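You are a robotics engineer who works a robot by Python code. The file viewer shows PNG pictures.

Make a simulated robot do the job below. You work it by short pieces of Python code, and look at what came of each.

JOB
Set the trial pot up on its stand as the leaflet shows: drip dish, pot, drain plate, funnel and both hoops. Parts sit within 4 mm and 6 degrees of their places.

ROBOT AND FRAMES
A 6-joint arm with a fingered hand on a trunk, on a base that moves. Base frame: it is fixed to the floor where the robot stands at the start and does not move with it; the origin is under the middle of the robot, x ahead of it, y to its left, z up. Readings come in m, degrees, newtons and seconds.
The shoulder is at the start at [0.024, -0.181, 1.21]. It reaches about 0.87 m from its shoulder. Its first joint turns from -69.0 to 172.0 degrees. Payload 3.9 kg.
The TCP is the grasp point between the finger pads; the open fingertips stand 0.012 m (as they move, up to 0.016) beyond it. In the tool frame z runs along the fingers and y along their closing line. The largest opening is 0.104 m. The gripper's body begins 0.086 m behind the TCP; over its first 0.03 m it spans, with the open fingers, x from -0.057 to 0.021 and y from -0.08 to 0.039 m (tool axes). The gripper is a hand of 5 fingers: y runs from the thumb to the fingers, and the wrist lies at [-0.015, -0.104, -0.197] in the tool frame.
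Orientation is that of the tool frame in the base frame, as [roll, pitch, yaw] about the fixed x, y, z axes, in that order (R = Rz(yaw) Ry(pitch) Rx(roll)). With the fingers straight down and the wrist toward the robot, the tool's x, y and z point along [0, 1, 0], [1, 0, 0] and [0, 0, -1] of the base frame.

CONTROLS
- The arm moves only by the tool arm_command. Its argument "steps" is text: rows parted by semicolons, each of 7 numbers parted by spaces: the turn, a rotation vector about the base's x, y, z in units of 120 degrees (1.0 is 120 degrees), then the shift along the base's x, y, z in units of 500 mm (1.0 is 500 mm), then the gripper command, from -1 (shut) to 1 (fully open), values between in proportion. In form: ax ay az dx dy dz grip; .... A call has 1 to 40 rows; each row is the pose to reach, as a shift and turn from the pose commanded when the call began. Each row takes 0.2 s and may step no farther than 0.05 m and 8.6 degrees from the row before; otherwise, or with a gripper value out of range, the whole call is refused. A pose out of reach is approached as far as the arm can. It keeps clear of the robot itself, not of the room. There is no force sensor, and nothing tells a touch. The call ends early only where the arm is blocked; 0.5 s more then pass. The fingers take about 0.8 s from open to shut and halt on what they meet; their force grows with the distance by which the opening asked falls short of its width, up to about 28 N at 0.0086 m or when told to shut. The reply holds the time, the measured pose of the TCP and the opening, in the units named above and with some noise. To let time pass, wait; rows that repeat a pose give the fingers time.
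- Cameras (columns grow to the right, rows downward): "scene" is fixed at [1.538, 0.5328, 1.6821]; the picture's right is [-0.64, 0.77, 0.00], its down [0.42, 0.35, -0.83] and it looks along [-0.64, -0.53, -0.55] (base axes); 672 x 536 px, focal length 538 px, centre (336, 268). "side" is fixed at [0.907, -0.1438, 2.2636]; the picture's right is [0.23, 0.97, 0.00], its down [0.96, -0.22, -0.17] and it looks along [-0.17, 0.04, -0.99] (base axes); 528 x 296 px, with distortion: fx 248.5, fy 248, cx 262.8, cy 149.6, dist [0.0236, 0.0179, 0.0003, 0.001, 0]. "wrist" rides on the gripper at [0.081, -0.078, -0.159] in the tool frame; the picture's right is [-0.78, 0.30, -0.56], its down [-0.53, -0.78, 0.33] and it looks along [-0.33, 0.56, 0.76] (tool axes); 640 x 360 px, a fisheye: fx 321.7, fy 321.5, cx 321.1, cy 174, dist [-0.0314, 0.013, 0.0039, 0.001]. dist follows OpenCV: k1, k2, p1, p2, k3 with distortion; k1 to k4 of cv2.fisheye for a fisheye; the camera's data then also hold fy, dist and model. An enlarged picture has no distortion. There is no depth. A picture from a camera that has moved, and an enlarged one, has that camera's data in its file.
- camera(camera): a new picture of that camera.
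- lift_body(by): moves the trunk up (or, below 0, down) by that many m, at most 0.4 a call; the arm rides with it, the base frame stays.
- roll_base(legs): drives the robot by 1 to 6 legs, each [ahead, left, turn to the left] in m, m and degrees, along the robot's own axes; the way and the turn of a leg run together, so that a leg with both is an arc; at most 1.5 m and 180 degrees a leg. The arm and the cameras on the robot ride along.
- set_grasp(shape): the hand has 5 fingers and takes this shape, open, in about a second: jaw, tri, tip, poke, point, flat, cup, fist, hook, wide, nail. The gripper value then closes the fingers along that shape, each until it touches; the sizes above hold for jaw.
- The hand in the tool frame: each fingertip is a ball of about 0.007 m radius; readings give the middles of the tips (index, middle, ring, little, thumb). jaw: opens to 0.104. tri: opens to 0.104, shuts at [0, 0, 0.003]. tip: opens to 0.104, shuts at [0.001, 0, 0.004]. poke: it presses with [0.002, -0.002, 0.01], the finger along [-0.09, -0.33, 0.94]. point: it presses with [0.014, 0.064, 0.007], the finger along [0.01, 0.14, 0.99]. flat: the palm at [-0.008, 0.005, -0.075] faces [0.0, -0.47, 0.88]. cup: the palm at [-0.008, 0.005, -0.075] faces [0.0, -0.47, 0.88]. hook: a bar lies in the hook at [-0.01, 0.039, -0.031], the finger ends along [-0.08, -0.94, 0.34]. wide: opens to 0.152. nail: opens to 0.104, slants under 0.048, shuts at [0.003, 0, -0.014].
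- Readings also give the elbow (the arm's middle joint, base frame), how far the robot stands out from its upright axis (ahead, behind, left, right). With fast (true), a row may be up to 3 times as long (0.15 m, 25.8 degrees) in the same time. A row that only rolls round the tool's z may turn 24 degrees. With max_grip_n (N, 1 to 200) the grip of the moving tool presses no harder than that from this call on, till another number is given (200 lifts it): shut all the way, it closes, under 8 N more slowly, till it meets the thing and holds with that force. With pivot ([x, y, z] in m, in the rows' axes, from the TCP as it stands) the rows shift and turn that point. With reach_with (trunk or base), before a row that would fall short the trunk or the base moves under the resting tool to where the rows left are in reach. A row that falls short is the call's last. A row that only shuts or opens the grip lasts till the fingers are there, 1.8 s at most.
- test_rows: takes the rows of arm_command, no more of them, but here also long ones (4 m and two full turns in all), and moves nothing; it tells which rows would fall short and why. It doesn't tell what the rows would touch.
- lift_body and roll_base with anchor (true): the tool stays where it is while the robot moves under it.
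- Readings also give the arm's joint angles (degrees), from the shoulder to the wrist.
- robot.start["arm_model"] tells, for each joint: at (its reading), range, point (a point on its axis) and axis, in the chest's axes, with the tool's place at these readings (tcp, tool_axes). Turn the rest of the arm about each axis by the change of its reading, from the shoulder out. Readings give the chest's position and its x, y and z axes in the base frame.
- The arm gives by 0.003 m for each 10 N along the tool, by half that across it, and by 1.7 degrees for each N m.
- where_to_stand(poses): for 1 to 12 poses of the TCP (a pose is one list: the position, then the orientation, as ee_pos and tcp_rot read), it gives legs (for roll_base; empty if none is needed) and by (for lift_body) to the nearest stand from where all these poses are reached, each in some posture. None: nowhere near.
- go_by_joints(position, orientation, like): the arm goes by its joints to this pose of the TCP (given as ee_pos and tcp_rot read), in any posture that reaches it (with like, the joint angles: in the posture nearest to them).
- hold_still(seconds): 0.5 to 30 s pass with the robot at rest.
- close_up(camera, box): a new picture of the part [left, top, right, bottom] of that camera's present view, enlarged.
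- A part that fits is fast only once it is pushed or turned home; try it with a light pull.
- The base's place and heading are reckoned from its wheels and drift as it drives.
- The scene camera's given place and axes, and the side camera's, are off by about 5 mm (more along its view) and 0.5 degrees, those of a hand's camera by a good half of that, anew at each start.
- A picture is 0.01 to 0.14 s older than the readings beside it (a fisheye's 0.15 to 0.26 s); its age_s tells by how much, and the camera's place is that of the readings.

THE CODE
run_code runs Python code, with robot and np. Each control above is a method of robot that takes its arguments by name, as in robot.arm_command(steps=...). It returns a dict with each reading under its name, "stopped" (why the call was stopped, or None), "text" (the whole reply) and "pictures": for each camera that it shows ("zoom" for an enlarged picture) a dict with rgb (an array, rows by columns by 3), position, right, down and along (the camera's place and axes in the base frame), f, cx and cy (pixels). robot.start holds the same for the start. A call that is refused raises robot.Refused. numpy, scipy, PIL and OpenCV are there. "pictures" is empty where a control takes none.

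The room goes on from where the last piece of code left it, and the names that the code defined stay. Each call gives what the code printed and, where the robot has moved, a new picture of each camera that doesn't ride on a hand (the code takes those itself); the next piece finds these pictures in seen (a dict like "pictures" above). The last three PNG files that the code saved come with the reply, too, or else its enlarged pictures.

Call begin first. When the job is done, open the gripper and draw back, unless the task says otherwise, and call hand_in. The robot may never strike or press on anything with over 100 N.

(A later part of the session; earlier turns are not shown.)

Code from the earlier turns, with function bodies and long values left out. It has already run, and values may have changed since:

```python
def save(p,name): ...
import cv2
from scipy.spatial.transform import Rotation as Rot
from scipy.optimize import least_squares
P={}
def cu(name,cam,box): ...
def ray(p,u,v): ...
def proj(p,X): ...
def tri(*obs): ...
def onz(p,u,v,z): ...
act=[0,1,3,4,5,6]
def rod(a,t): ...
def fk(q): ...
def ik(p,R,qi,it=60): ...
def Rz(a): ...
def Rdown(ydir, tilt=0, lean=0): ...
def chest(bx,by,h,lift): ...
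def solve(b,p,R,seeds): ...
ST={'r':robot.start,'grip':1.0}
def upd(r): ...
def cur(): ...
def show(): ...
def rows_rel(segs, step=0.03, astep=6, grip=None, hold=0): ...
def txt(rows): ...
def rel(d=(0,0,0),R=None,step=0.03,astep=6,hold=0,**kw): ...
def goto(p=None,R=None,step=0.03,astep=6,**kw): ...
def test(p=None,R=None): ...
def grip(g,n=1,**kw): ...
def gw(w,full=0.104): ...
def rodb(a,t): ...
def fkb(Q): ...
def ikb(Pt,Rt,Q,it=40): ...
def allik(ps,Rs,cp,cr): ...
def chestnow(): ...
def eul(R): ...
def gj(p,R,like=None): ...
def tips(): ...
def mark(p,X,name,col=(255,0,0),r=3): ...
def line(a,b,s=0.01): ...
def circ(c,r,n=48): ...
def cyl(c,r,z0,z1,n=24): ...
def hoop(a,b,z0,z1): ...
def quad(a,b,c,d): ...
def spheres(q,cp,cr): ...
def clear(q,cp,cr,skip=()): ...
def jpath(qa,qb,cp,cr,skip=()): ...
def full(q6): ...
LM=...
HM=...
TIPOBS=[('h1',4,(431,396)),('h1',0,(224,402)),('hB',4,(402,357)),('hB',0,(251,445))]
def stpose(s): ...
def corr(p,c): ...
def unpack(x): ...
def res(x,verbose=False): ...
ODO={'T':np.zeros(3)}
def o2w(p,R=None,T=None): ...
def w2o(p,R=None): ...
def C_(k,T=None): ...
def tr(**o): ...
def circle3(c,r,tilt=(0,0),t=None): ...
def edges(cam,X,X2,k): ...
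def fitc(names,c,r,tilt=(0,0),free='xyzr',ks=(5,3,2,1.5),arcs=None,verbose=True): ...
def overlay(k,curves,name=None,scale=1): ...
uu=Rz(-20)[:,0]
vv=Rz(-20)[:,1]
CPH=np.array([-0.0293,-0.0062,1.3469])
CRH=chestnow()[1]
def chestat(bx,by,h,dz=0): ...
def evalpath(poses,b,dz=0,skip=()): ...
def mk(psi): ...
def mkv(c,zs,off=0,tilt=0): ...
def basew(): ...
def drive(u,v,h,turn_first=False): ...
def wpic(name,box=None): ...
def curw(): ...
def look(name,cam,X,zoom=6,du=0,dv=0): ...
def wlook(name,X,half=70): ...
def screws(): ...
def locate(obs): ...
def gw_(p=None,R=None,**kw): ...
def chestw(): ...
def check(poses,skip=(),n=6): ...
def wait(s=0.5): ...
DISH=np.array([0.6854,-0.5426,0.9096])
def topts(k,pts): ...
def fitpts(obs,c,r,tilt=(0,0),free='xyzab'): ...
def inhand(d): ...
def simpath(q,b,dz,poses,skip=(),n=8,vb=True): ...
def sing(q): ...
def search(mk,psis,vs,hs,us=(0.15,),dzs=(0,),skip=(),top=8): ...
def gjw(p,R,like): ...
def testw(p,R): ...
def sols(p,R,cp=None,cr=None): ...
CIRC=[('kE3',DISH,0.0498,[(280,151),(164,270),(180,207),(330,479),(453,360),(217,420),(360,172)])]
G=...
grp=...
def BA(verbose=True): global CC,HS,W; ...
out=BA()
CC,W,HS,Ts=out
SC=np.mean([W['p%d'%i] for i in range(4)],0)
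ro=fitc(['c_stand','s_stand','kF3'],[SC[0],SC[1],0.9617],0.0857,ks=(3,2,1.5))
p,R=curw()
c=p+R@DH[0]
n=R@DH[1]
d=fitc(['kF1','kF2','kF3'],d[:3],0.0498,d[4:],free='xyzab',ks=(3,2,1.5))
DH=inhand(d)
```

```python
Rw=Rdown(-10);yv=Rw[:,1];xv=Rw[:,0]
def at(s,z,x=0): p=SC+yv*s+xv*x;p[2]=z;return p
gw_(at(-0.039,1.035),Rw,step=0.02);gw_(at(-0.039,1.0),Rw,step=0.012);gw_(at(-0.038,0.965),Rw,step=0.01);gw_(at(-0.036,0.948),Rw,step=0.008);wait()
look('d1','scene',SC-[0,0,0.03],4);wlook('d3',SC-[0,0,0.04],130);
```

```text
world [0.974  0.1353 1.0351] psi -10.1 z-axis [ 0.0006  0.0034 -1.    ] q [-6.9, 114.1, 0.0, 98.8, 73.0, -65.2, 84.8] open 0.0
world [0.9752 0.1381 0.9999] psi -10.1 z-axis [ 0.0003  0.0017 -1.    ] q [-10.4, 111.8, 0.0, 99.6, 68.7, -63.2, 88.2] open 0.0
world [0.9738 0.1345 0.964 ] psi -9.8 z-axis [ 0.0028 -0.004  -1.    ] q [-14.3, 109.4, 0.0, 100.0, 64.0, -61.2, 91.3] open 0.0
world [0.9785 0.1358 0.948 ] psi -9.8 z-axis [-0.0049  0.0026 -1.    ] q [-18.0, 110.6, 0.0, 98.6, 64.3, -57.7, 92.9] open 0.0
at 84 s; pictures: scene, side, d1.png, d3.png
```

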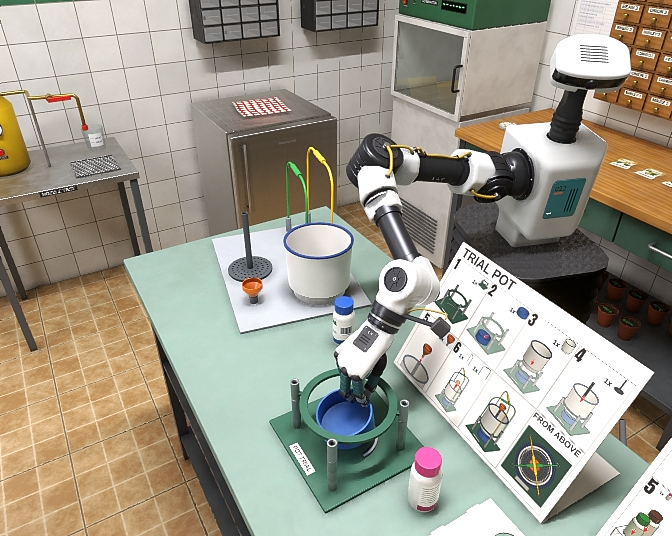

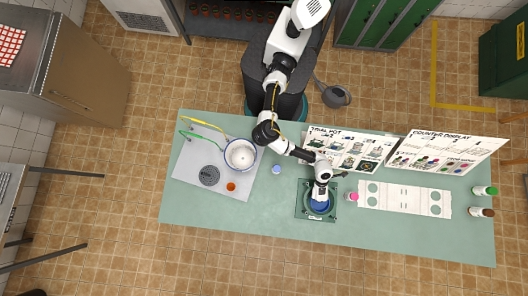

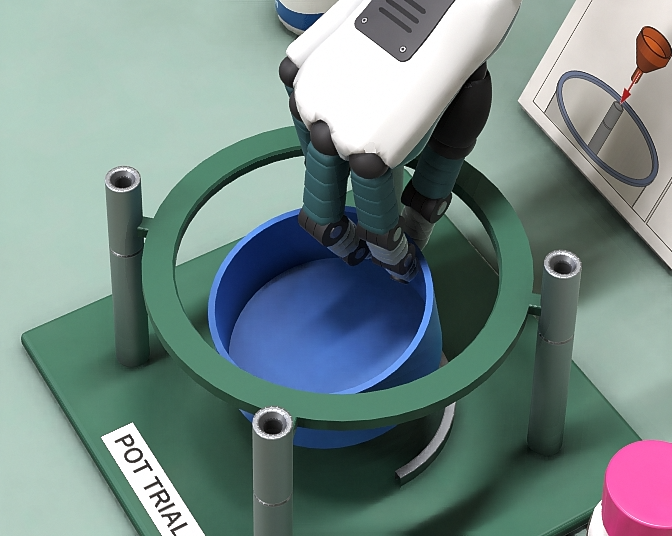

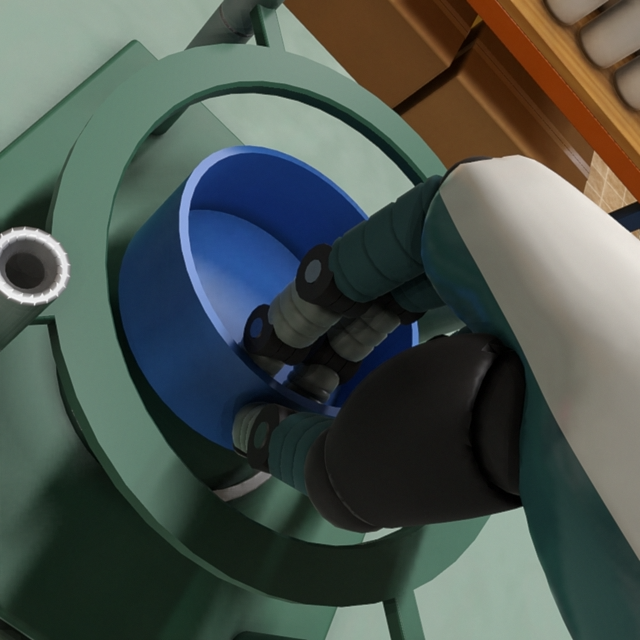

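```python
CMD={}
def sync(): CMD['p'],CMD['R']=cur()
def mv(p=None,R=None,step=0.03,astep=6,hold=0,vb=True,**kw):
    pc,Rc=o2w(CMD['p'],CMD['R']);po,Ro=w2o(pc if p is None else np.array(p,float),Rc if R is None else R)
    r=rel(po-CMD['p'],Ro@CMD['R'].T,step,astep,hold,**kw);CMD['p'],CMD['R']=po,Ro;pw,Rw=curw()
    e=cur()[0]-po;er=np.degrees(Rot.from_matrix(cur()[1]@Ro.T).as_rotvec())
    if r.get('stopped') or np.linalg.norm(e)>0.008: print('!!',r['text'][:400]);sync()
    if vb: print('world',pw,'err mm',(e*1000).round(1),'deg',er.round(2),'q',np.round(r['joint angles'])[act],'open',r['opening'])
    return r
def mvd(d=(0,0,0),dR=None,**kw):
    pc,Rc=o2w(CMD['p'],CMD['R']);return mv(pc+np.array(d,float),None if dR is None else dR@Rc,**kw)
sync()
fin=SC+0.030*uu-0.0482*yv+0.002*xv
mv(at(-0.028,0.938),Rw,step=0.008);mv((fin[0],fin[1],0.924),step=0.008)
mv((fin[0],fin[1],0.910),step=0.004);mv((fin[0],fin[1],0.9015),step=0.003);wait()
look('d1','scene',SC-[0,0,0.06],4);wlook('d3',SC-[0,0,0.07],130);print(ST['r']['fingertips'])
```

```text
world [0.9857 0.1337 0.9388] err mm [ 0.5 -0.8  0.8] deg [ 0.04 -0.31 -0.39] q [-21. 111.  97.  64. -55.  95.] open 0.0
world [0.9943 0.1289 0.924 ] err mm [ 0.4 -0.8  0. ] deg [ 0.06 -0.21 -0.39] q [-25. 112.  95.  64. -52.  95.] open 0.0
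world [0.9953 0.1303 0.9114] err mm [1.4 0.6 1.4] deg [ 0.04 -0.31 -0.39] q [-27. 113.  94.  63. -50.  98.] open 0.0
world [0.9953 0.1305 0.9031] err mm [1.4 0.8 1.6] deg [ 0.04 -0.31 -0.49] q [-29. 113.  94.  62. -48.  99.] open 0.0
[[0.0088, 0.0051, 0.0041], [-0.0095, 0.006, 0.0031], [-0.0251, -0.0039, -0.066], [-0.037, -0.006, -0.0714], [-0.0005, -0.008, 0.0024]]
at 88 s; pictures: scene, side, d1.png, d3.png
```

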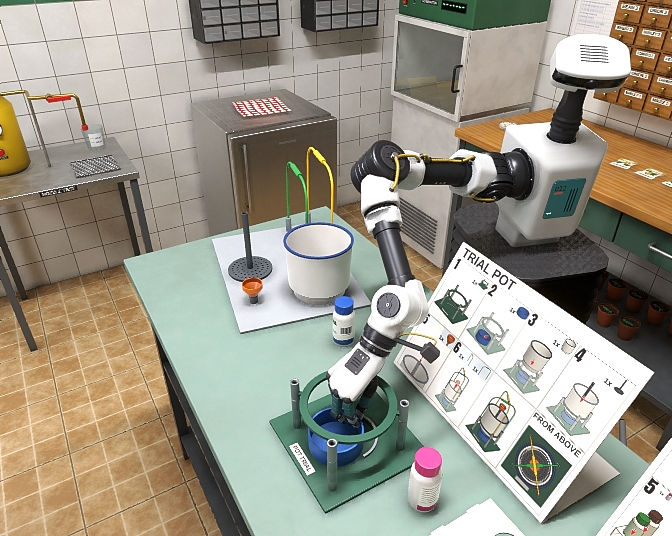

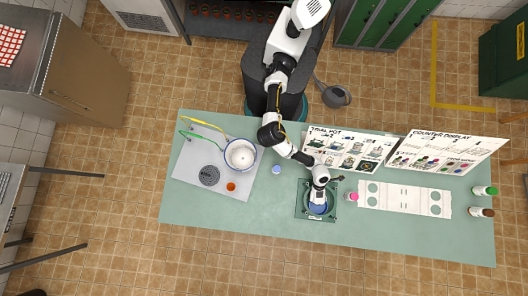

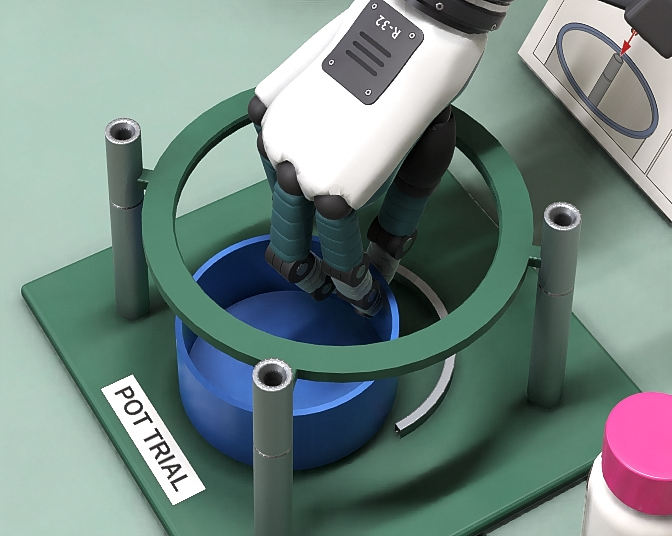

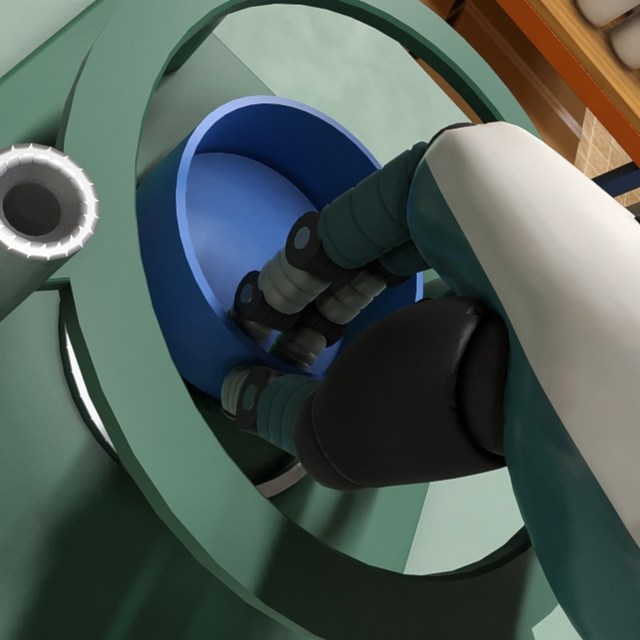

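```python
mvd((0,0,-0.002),step=0.002);grip(-0.55,2);print(ST['r']['opening'])
mvd((0,0,0.03),step=0.008);grip(-0.95,2);wait()
look('d1','scene',SC-[0,0,0.06],4);wlook('d3',SC-[0,0,0.07],130)
c=SC+0.03*uu;c[2]=0.9095
d=fitc(['d1','d3'],c,0.0498,free='xy',ks=(6,4,3,2,1.5));print('offset u,v',(d[:3]-SC)@uu,(d[:3]-SC)@vv)
overlay('d1',[circle3(d[:3],d[3],d[4:])],'d1');overlay('d3',[circle3(d[:3],d[3],d[4:])],'d3');
```

```text
world [0.9939 0.1294 0.8999] err mm [ 0.  -0.3  0.4] deg [ 0.04 -0.31 -0.39] q [-29. 113.  94.  62. -48.  99.] open 0.0
0.0228
world [0.9953 0.1298 0.9293] err mm [ 1.4  0.1 -0.2] deg [-0.07 -0.39 -0.29] q [-24. 112.  95.  64. -52.  95.] open 0.0228
c [1.0393 0.1206 0.9095] r 0.0498 tilt [0. 0.] n 61 med 0.50
offset u,v 0.028032367018174596 0.0005618557743909868
at 94 s; pictures: scene, side, d1.png, d3.png
```

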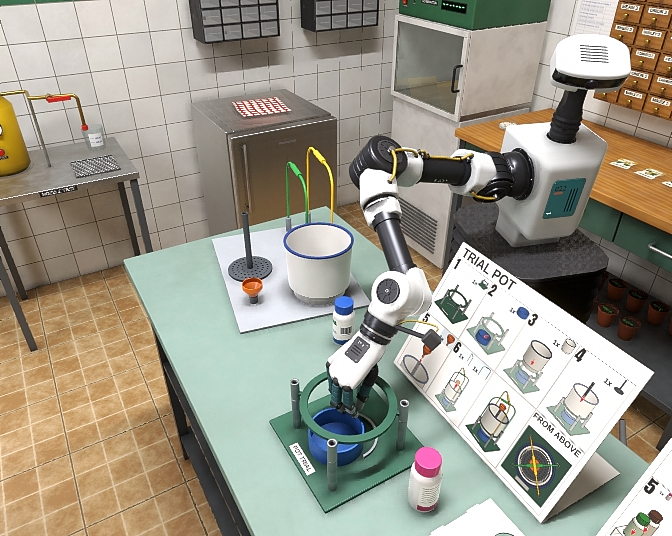

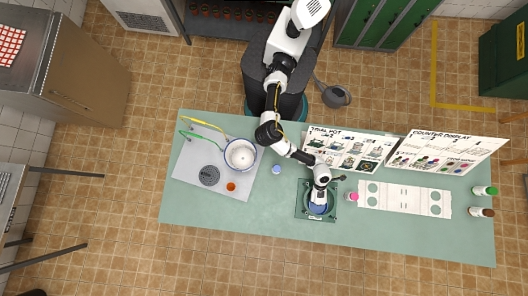

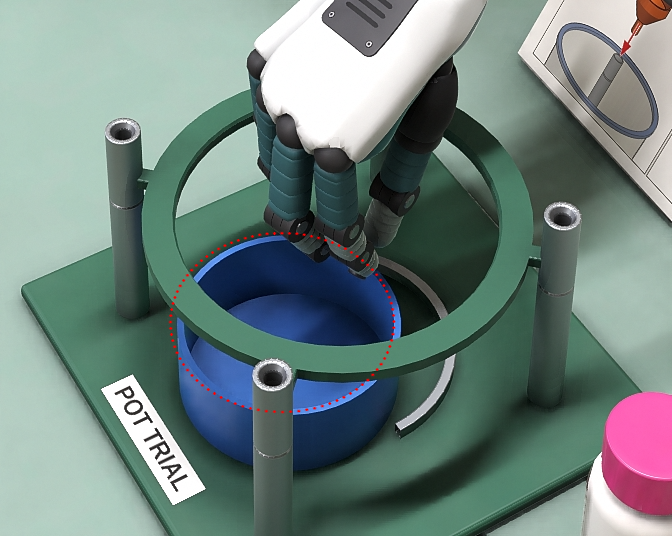

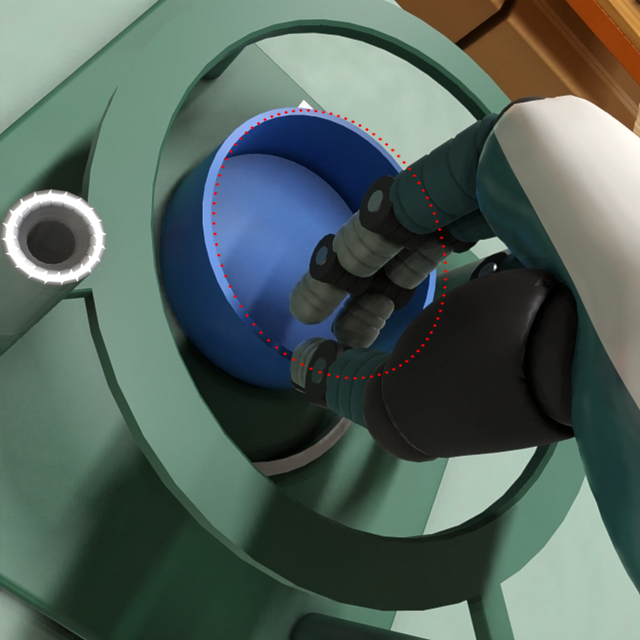

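```python
def thumb_at(t,z,ty):
    p=SC+uu*t+yv*ty;p[2]=z;return p
mv(thumb_at(-0.001,0.929,0.008),step=0.01);mv(thumb_at(-0.001,0.902,0.008),step=0.008)
mv(thumb_at(-0.014,0.902,0.008),step=0.004)
grip(-0.7,2);grip(-0.4,2);print(ST['r']['fingertips'][4])
mv(thumb_at(-0.032,0.902,0.023),step=0.003);wait()
look('d1','scene',SC-[0,0,0.07],4);wlook('d3',SC-[0,0,0.07],130)
c=SC.copy();c[2]=0.9095
overlay('d1',[circle3(c,0.0498)],'d1');overlay('d3',[circle3(c,0.0498)],'d3');
```

```text
world [1.0207 0.1286 0.9286] err mm [ 0.9  0.  -0.4] deg [ 0.14 -0.33 -0.29] q [-30. 118.  88.  71. -45.  92.] open 0.0006
world [1.0199 0.1284 0.9013] err mm [ 0.1 -0.2 -0.7] deg [-0.07 -0.39 -0.29] q [-35. 118.  87.  68. -42.  96.] open 0.0006
world [1.0086 0.1331 0.9011] err mm [ 1.1  0.1 -0.9] deg [ 0.03 -0.41 -0.29] q [-33. 117.  90.  66. -44.  99.] open 0.0007
[-0.0004, -0.023, 0.003]
world [1.0063 0.1359 0.9016] err mm [ 0.9 -0.7 -0.4] deg [ 0.02 -0.41 -0.49] q [-33. 117.  91.  66. -44.  99.] open 0.0309
at 101 s; pictures: scene, side, d1.png, d3.png
```

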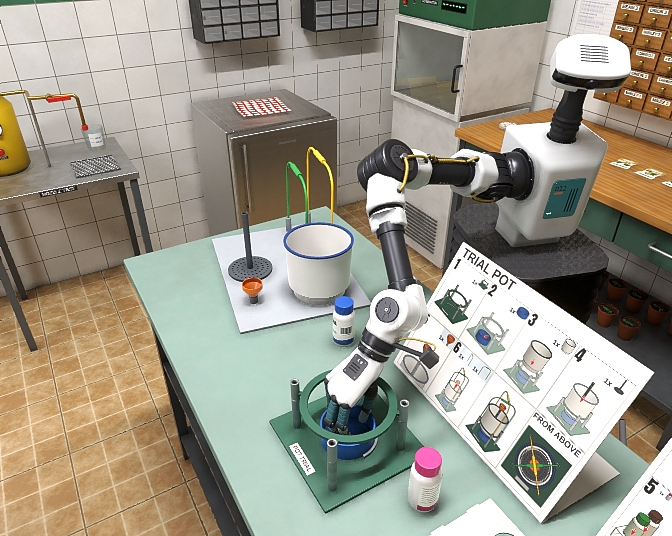

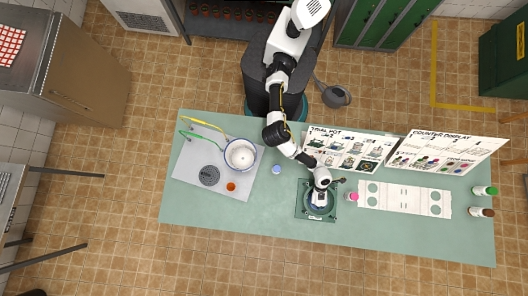

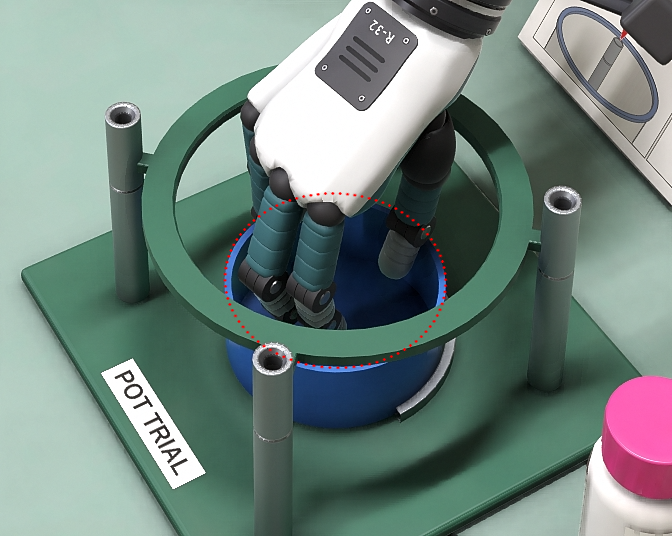

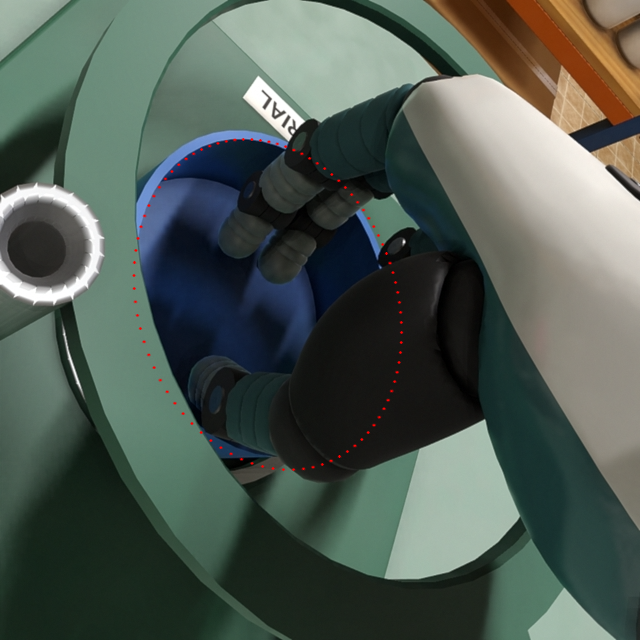

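```python
mv(thumb_at(-0.0355,0.902,0.023),step=0.002);mv(thumb_at(-0.028,0.903,0.023),step=0.004)
mv(thumb_at(-0.028,1.0,0.023),step=0.015);mv(thumb_at(-0.05,1.1,0.023),step=0.03);wait()
look('d1','scene',SC-[0,0,0.08],5);wlook('d3',SC-[0,0,0.07],90)
overlay('d1',[circle3(c,0.0498),circle3(c,0.0466)],'d1');overlay('d3',[circle3(c,0.0498),circle3(c,0.0466)],'d3');
```

```text
world [1.0027 0.1381 0.9018] err mm [ 0.6  0.3 -0.2] deg [ 0.02 -0.41 -0.39] q [-32. 117.  92.  65. -45. 100.] open 0.0309
world [1.0097 0.1345 0.9019] err mm [ 0.6 -0.8 -1.1] deg [-0.04 -0.2  -0.39] q [-33. 117.  90.  66. -44.  98.] open 0.0313
world [1.0099 0.1349 1.0006] err mm [ 0.8 -0.4  0.6] deg [ 0.02 -0.41 -0.39] q [-19. 119.  90.  77. -54.  86.] open 0.0313
world [0.9898 0.141  1.0994] err mm [ 1.3 -1.7 -0.6] deg [ 0.02 -0.41 -0.49] q [ -9. 126.  90.  88. -61.  78.] open 0.0313
at 106 s; pictures: scene, side, d1.png, d3.png
```

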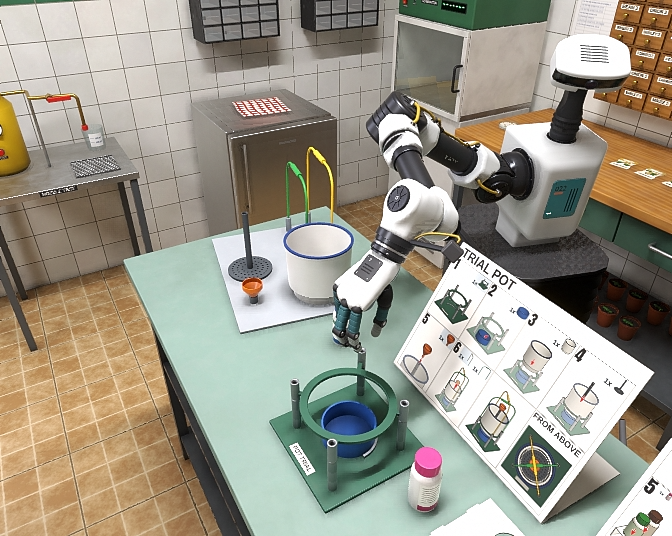

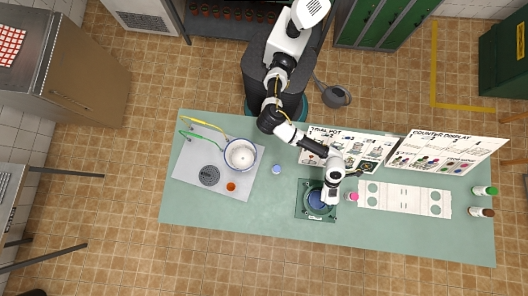

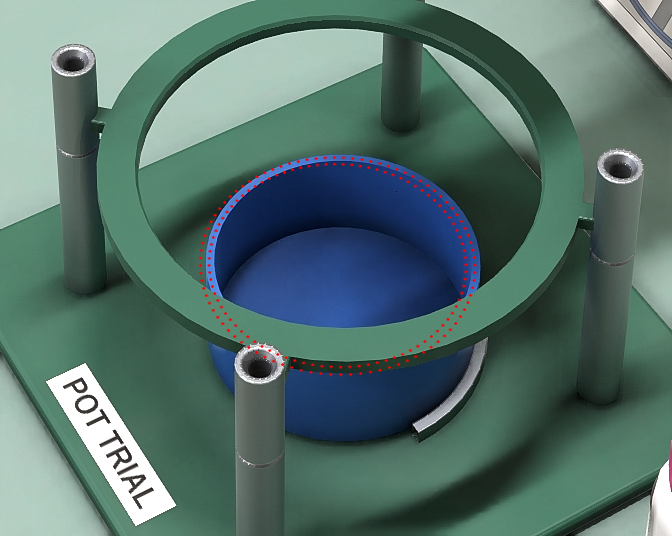

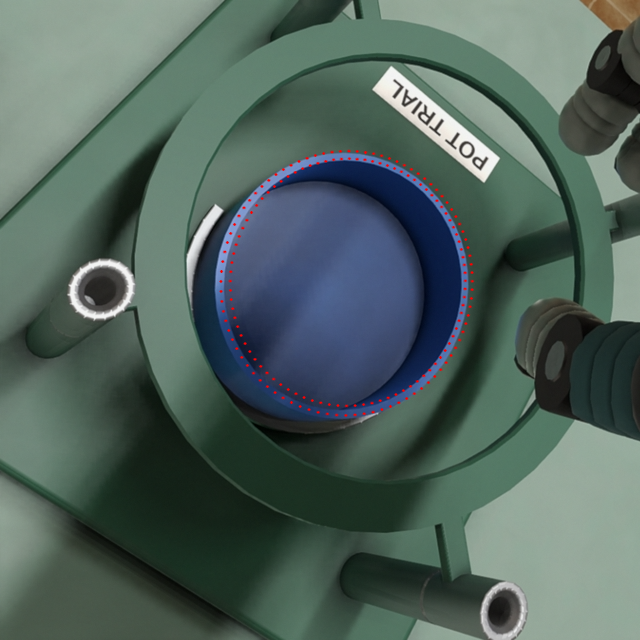

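```python
d=fitpts({'d1':[(207,265),(481,270),(345,154)],'d3':[(214,285),(468,290),(340,153),(340,418)]},c,0.0498,free='xy');print('dish offset u,v',(d[:3]-SC)@uu,(d[:3]-SC)@vv)
print(proj(C_('d1'),[W['p%d'%i] for i in range(4)]),proj(C_('d3'),[W['p0'],W['p1']]))
po=fitc(['c_pot','s_pot','wB1'],[0.696,-0.2166,1.0165],0.085,ks=(3,2,1.5));print(W['hole'])
POT=np.array([po[0],po[1],1.0185])
# pot outline
cam=C_('c_pot')
overlay('c_pot',[circle3([*POT[:2],z],r) for z,r in[(1.019,0.085),(0.915,0.081),(0.903,0.081),(0.868,0.068)]],'o1');
cam=C_('s_pot');overlay('wB1',[circle3([*POT[:2],z],r) for z,r in[(1.019,0.085),(1.019,0.078),(0.90,0.078),(0.90,0.066),(0.874,0.064)]],'o2');
```

```text
pts fit [1.0109 0.1312 0.9095 0.0498] tilt [0. 0.] res [-0.6  0.2  2.2  0.3  0.5  0.5 -1.3]
dish offset u,v -0.0022910976099567203 0.0007907881738750582
[[406.8944 -94.9154]
 [620.2029 165.6742]
 [258.8378 361.7638]
 [ 73.5275  58.6018]] [[505.5775 611.7972]
 [103.387  291.2849]]
c [ 0.6952 -0.2163  1.0154] r 0.0855 tilt [0. 0.] n 297 med 0.26
[ 0.6959 -0.2155  0.875 ]
at 106 s; pictures: o1.png, o2.png
```

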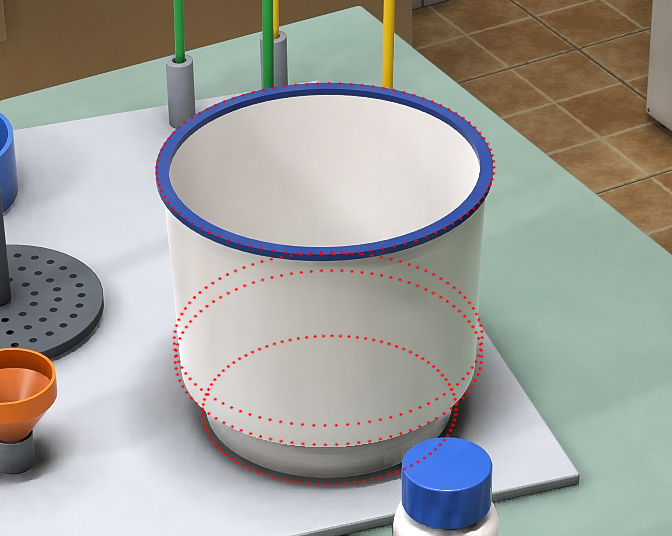

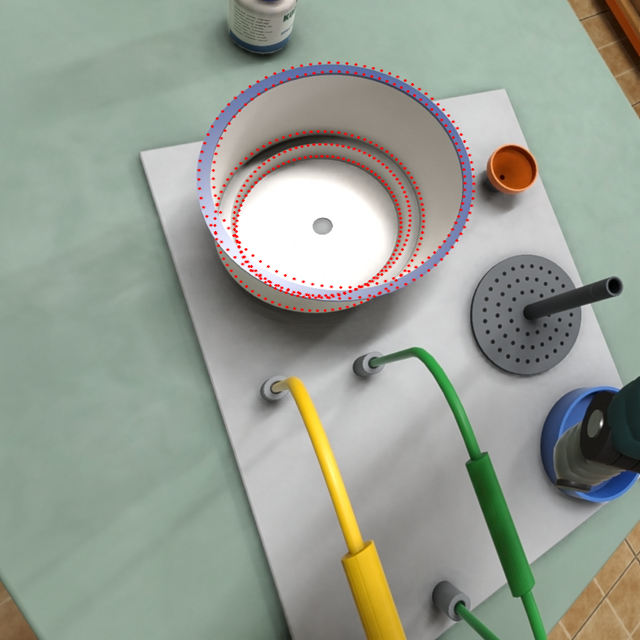

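```python
def chestat(bx,by,h,dz=0):
    s=-dz/0.135;cp=CPH+np.array([0.014*s*(1+0.3*max(0,s-1)),0.002*min(s,1),dz]);cr=rod(np.array([0,1.,0]),np.radians(3.1*s*(1+0.7*max(0,s-1))))@CRH
    return Rz(h)@cp+[bx,by,0],Rz(h)@cr
print('pick');r1=search(mkv(POT,(0.983,1.03,1.08,1.15),0.081,30),[-40,-20,0],[0.0,0.1,0.2,0.28],[-20,0,20,40],us=(-0.05,0.05,0.15),dzs=(0,),skip=('pot',),top=10)
print('place');r2=search(mkv(SC,(1.044,1.09,1.15),0.081,30),[10,25,40,55],[-0.1,0.0,0.1,0.2,0.28],[0,20,40,60],us=(0.05,0.15),dzs=(0,),skip=('pot',),top=10)
```

```text
pick
1.82 -40 -0.05 0.1 20 0 31 (0.073, 'yellow') sv -0.115 [13, 16, 83, -45, -64, 70] [24, 20, 101, -34, -84, 49]
1.82 -40 -0.05 0.2 0 0 28 (0.073, 'yellow') sv -0.090 [21, 5, 74, -46, -48, 57] [33, 5, 92, -34, -69, 34]
1.82 -40 -0.05 0.2 20 0 29 (0.073, 'yellow') sv -0.059 [0, 32, 91, -31, -63, 77] [6, 48, 111, -12, -86, 66]
1.82 -40 -0.05 0.28 0 0 38 (0.073, 'yellow') sv -0.093 [17, 15, 78, -35, -46, 56] [28, 19, 97, -21, -70, 36]
1.82 -40 -0.05 0.0 20 0 27 (0.073, 'yellow') sv -0.106 [24, 4, 70, -58, -63, 73] [35, 4, 87, -50, -79, 49]
1.62 -40 0.05 0.28 0 0 24 (0.073, 'yellow') sv -0.092 [0, 15, 101, -36, -54, 56] [14, 20, 120, -22, -81, 38]
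1.60 -40 0.05 0.1 20 0 24 (0.073, 'yellow') sv -0.106 [-1, 9, 102, -51, -69, 68] [15, 11, 120, -43, -91, 42]
1.42 -40 0.05 0.2 0 0 21 (0.073, 'yellow') sv -0.099 [5, 0, 97, -48, -53, 52] [21, -2, 115, -39, -77, 27]
1.02 -40 0.05 0.0 20 0 15 (0.073, 'yellow') sv -0.117 [10, -5, 89, -65, -67, 68] [24, -8, 105, -60, -82, 41]
1.00 -20 -0.05 0.0 20 0 36 (0.04, 'yellow') sv -0.099 [12, 13, 87, -36, -50, 55] [24, 17, 105, -23, -74, 36]
place
2.32 40 0.15 0.2 20 0 44 (0.093, 'posts') sv -0.093 [34, 21, 77, 49, -51, -30] [40, 23, 85, 44, -62, -20]
2.32 40 0.15 0.28 20 0 51 (0.093, 'posts') sv -0.087 [25, 33, 85, 61, -49, -29] [31, 37, 93, 58, -59, -17]
2.24 55 0.15 0.28 20 0 46 (0.104, 'posts') sv -0.067 [39, 35, 63, 82, -63, -58] [43, 39, 73, 78, -69, -43]
2.17 40 0.15 0.0 40 0 46 (0.087, 'yellow') sv -0.077 [40, 23, 63, 34, -38, -17] [45, 25, 72, 30, -52, -9]
2.11 40 0.15 0.1 20 0 32 (0.093, 'posts') sv -0.080 [46, 9, 60, 39, -46, -34] [51, 9, 70, 32, -58, -24]
1.99 55 0.15 0.2 20 0 40 (0.104, 'posts') sv -0.060 [47, 25, 55, 71, -61, -58] [51, 27, 66, 66, -69, -43]
1.85 40 0.15 0.28 0 0 28 (0.08, 'leaf') sv -0.080 [46, 5, 62, 51, -58, -49] [51, 5, 71, 45, -68, -37]
1.72 40 0.05 0.2 40 0 46 (0.093, 'posts') sv -0.052 [28, 51, 61, 79, -38, -38] [30, 57, 71, 72, -45, -22]
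1.45 55 0.15 0.1 40 0 52 (0.058, 'yellow') sv -0.066 [31, 43, 67, 77, -47, -43] [35, 48, 76, 72, -55, -29]
1.41 55 0.15 0.2 40 0 59 (0.071, 'yellow') sv -0.042 [11, 61, 76, 103, -38, -48] [10, 74, 85, 104, -37, -34]
at 106 s; pictures: none, as the robot has not moved
```

```python
upd(robot.lift_body(by=0.193));show()
ss=sols((0.975,0.135,1.27),Rdown(20));print([s.round() for s in ss],jpath(ST['r']['joint angles'],ss[0],*chestw()))
gjw((0.975,0.135,1.27),Rdown(20),ss[0])
r=drive(-0.02,0.1,20)
Rp=Rdown(-40,30);yh=Rz(-40)[:,0];pg=POT-yh*0.0813;pg[2]=1.0185-0.034
sync();check([((pg[0],pg[1],1.22),Rp),((pg[0],pg[1],1.06),Rp),(pg,Rp)],skip=('pot',))
```

```text
t 108.6 pos [0.9911, 0.1361, 1.2921] rot [179.7, -0.1, 79.2] open 0.0313 q [-23.7, 132.4, 0.0, 84.0, 95.2, -55.2, 76.5] elbow [0.6231, -0.0317, 1.5405] base [0.2072, 0.1308, 51.8] trunk [-0.449, 0.008]
[array([  52.,   54.,    0.,   82.,   33., -102.,   16.]), array([-13., 118.,   0.,  88.,  94., -47.,  43.])] ((0.108, 'leaf'), np.float64(1.248))
t 112.3 pos [0.9779, 0.1282, 1.2703] rot [-180.0, -0.1, 109.7] open 0.0313 q [52.1, 53.6, 0.0, 83.5, 32.7, -102.9, 16.3] elbow [0.6747, -0.0015, 1.2495] base [0.2072, 0.1308, 51.8] trunk [-0.449, 0.008]
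t 115.7 pos [0.6691, -0.3049, 1.2706] rot [-179.9, 0.0, 77.7] open 0.0313 q [52.0, 53.6, 0.0, 83.6, 32.7, -103.0, 16.4] elbow [0.3419, -0.2544, 1.2499] base [0.0201, 0.1038, 19.7] trunk [-0.449, 0.009]
base u,v,h -0.0177 0.1033 20.11
margin 13 (0.073, 'yellow') [  8.  15.   0.  91. -45. -67.  69.]
at 116 s; pictures: scene, side
```

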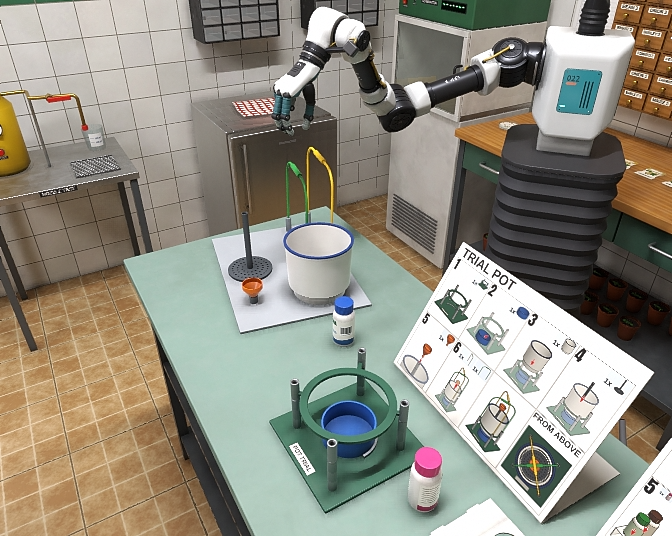

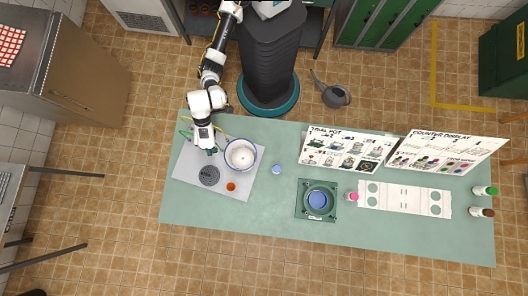

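```python
REF=cv2.cvtColor(np.asarray(P['hC2']['rgb']).astype(np.uint8),cv2.COLOR_RGB2GRAY).astype(np.float32);REFP=np.float32([HM[n]['hC2'] for n in 'abcd'])
def findplate(k,rad=45):
    cam=C_(k);uv=proj(cam,screws()).astype(np.float32);g=cv2.cvtColor(np.asarray(cam['rgb']).astype(np.uint8),cv2.COLOR_RGB2GRAY).astype(np.float32)
    A=cv2.estimateAffine2D(REFP,uv,method=cv2.LMEDS)[0];A=np.linalg.lstsq(np.c_[REFP,np.ones(4)],uv,rcond=None)[0].T
    m=np.zeros(REF.shape,np.float32);m[84:200,266:384]=1;sc=np.sqrt(abs(np.linalg.det(A[:,:2])))
    ref=cv2.GaussianBlur(REF,(0,0),max(0.5,0.5/sc));T=cv2.warpAffine(ref,A,g.shape[::-1]);M=cv2.warpAffine(m,A,g.shape[::-1])>0.9
    hp=lambda x:x-cv2.GaussianBlur(x,(0,0),4*sc+1)
    T=hp(T);g=hp(g);ys,xs=np.where(M);y0,y1,x0,x1=ys.min(),ys.max()+1,xs.min(),xs.max()+1
    gp=cv2.copyMakeBorder(g,rad,rad,rad,rad,cv2.BORDER_CONSTANT,0)
    Rr=cv2.matchTemplate(gp[y0:y1+2*rad,x0:x1+2*rad],T[y0:y1,x0:x1],cv2.TM_CCORR_NORMED,mask=M[y0:y1,x0:x1].astype(np.float32));Rr=np.nan_to_num(Rr)
    j,i=np.unravel_index(Rr.argmax(),Rr.shape);sub=lambda a,b,c:0.5*(a-c)/(a-2*b+c)
    d=np.array([i-rad+sub(*Rr[j,i-1:i+2]),j-rad+sub(*Rr[j-1:j+2,i])]);print(k,'shift',d.round(1),'score %.2f'%Rr.max())
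    return dict(zip('abcd',uv+d)),Rr.max()
def autoloc(extra={},cams=('scene','side')):
    obs=dict(extra)
    for cam in cams:
        k='L_'+cam;look(k,cam,screws().mean(0))
        try:
            d,s=findplate(k)
            if s>0.5: obs[k]=d
        except Exception as e: print(k,'fail',e)
    locate(obs)
    for cam in cams: overlay('L_'+cam,[screws()],'L_'+cam)
grip(-0.1,2)
mv((pg[0],pg[1],1.22),Rp);mv((pg[0],pg[1],1.07),Rp);wait()
autoloc()
wlook('d3',POT-[0,0,0.02],150);overlay('d3',[circle3(POT,0.085),circle3(POT,0.078)],'d3');
```

```text
world [ 0.6318 -0.1624  1.2199] err mm [-1.2  1.7 -0.1] deg [-0.08  0.07 -0.29] q [ 30.  20. 110. -35. -95.  38.] open 0.0457
world [ 0.6307 -0.1646  1.069 ] err mm [-2.3 -0.5 -1. ] deg [ 0.08 -0.06  0.01] q [ 12.  17. 102. -40. -78.  57.] open 0.0457
L_scene shift [8.4 4.9] score 0.44
L_side shift [ 3.5 -1.6] score 0.70
L_side [[-0.0, 0.0], [-0.0, 0.0], [0.0, -0.0], [0.0, -0.0]]
T [-0.0013  0.002   0.4115] tcp moved [-0.0007  0.0028  0.    ]
at 121 s; pictures: scene, side, L_scene.png, L_side.png, d3.png
```

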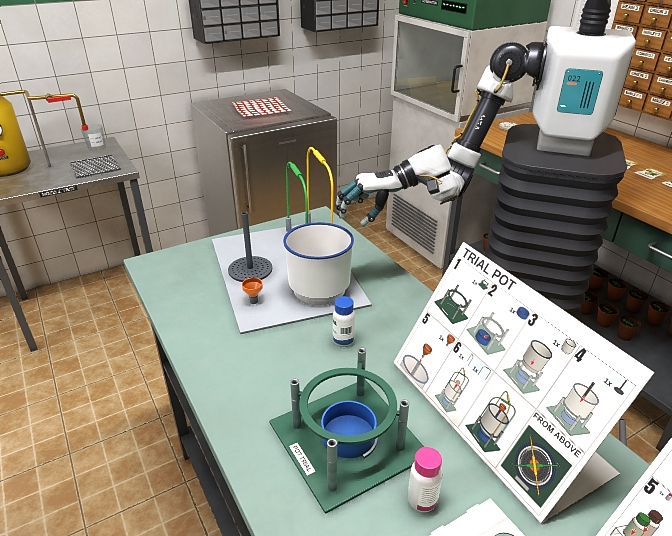

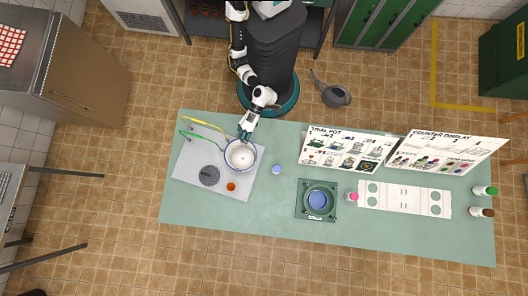

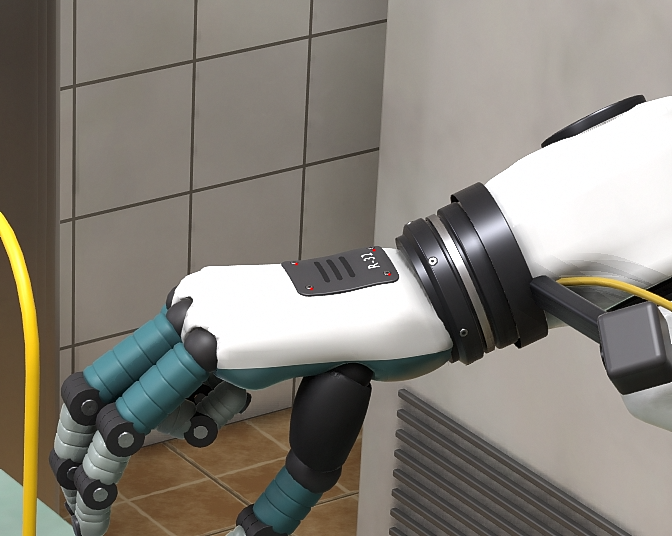

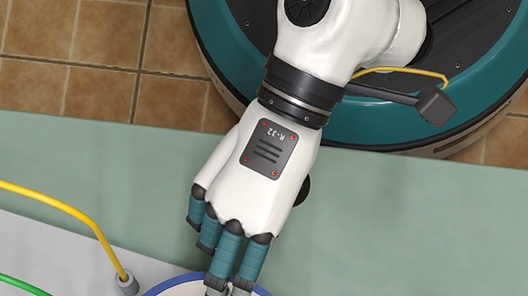

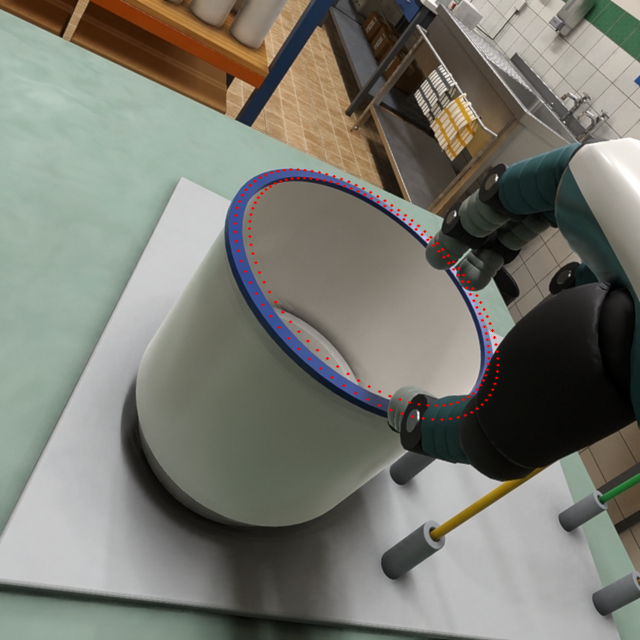

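```python
W['y2']=tr(s_hoops=(365,188),wA1=(130,434))[0];W['g1']=tr(s_hoops=(127,184),wA1=(491,411),c_hoops=(249,378))[0];W['y1']=tr(s_hoops=(143,117),wA1=(482,479),c_hoops=(345,353))[0];print(W['y2'],W['g1'],W['y1'],W['g2'])
d,_=findplate('L_side')
locate({'L_side':d,'L_scene':dict(a=(371,249),b=(389,273),c=(293,262),d=(308,287)),'d3':dict(t1=(181,178),y2=(434,535),g1=(596,504))})
overlay('d3',[circle3(POT,0.085),circle3(POT,0.078)],'d3');
```

```text
[ 0.5779 -0.2769  0.9153] [ 0.5237 -0.4889  0.914 ] [ 0.463  -0.4647  0.9146] [ 0.6265 -0.3202  0.9117]
L_side shift [0. 0.] score 0.78
L_side [[-1.5, 0.4], [-1.5, 0.5], [-1.5, 0.4], [-1.5, 0.5]]
L_scene [[0.0, -0.2], [-2.8, 0.2], [0.4, 0.8], [0.4, 0.7]]
d3 [[1.7, -2.1], [2.9, -4.6], [8.3, -4.4]]
T [-0.0011  0.0012  0.3712] tcp moved [ 0.0001 -0.0012  0.    ]
at 121 s; pictures: d3.png
```

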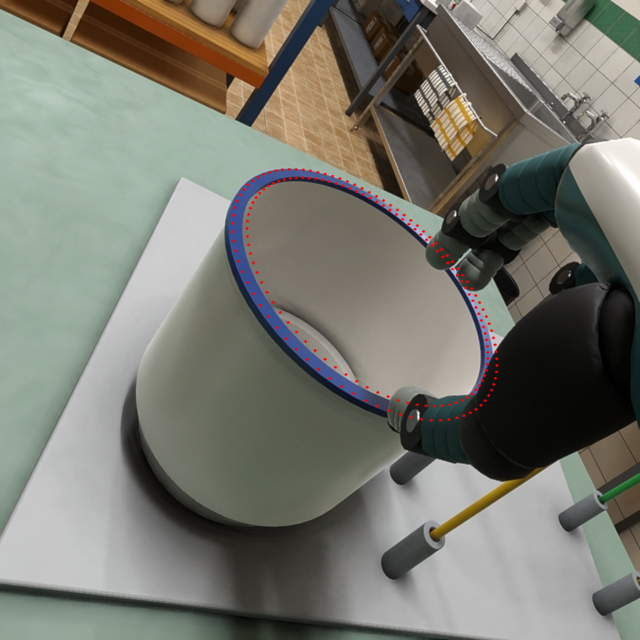

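```python
POT=np.array([0.6957,-0.2158,1.018]);pg=POT-yh*0.0813;pg[2]=1.018-0.033
mv((pg[0],pg[1],1.04),Rp,step=0.015);mv(pg,Rp,step=0.008);wait()
look('d1','scene',pg+[0,0,0.02],6);look('d2','side',pg+[0,0,0.02],6);wlook('d3',pg,110);
```

```text
world [ 0.6329 -0.163   1.0393] err mm [-0.5  0.6 -0.7] deg [-0.   -0.   -0.33] q [ 11.  16.  98. -41. -74.  61.] open 0.0457
world [ 0.6328 -0.1633  0.9831] err mm [-0.6  0.3 -1.9] deg [-0.   -0.   -0.33] q [  8.  15.  91. -45. -67.  69.] open 0.0457
at 124 s; pictures: scene, side, d1.png, d2.png, d3.png
```

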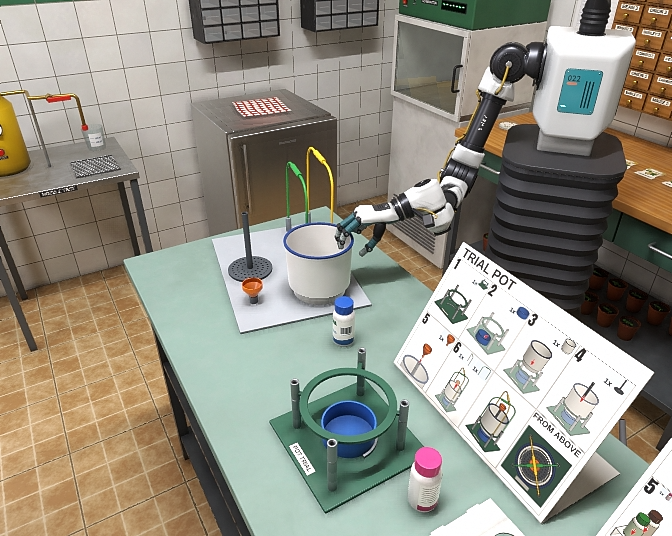

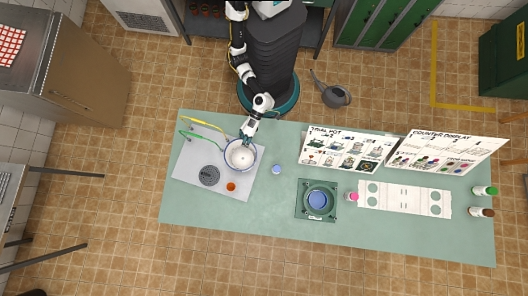

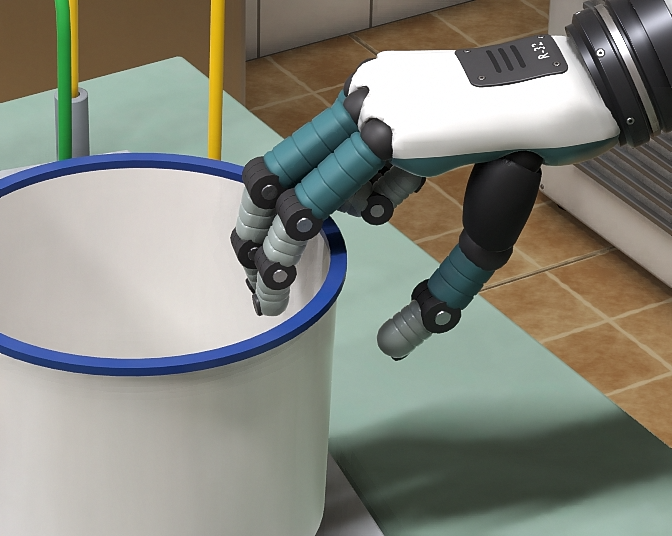

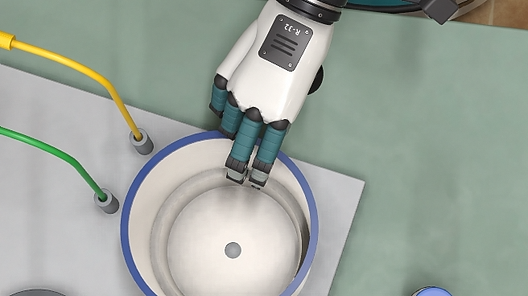

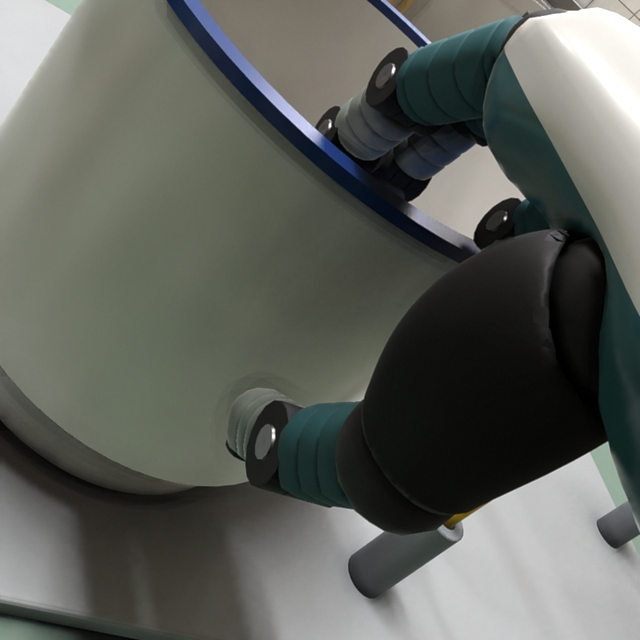

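```python
grip(-0.6,2,max_grip_n=200);grip(-1,3);print(ST['r']['opening'],ST['r']['fingertips'],curw()[0])
look('d0','scene',POT-[0,0,0.06],4.5)
mvd((0,0,0.022),step=0.004);wait(1);print(ST['r']['opening'],ST['r']['fingertips'],curw()[0])
look('d1','scene',POT-[0,0,0.04],4.5);look('d2','side',POT,6);
```

```text
0.0028 [[0.0093, 0.01, 0.0027], [-0.0081, 0.0074, 0.0039], [-0.0246, -0.0068, -0.0626], [-0.0361, -0.0065, -0.0687], [-0.0001, -0.0043, 0.0021]] [ 0.6327 -0.1633  0.9842]
world [ 0.6329 -0.164   1.0055] err mm [-0.5 -0.4 -1.5] deg [ 0.14  0.01 -0.23] q [  9.  16.  94. -43. -70.  66.] open 0.0028
0.0025 [[0.0088, 0.0094, 0.0038], [-0.0099, 0.0074, 0.0054], [-0.025, -0.0037, -0.0663], [-0.0366, -0.0065, -0.071], [-0.0012, -0.0052, 0.0018]] [ 0.6331 -0.1639  1.0052]
at 130 s; pictures: scene, side, d0.png, d1.png, d2.png
```

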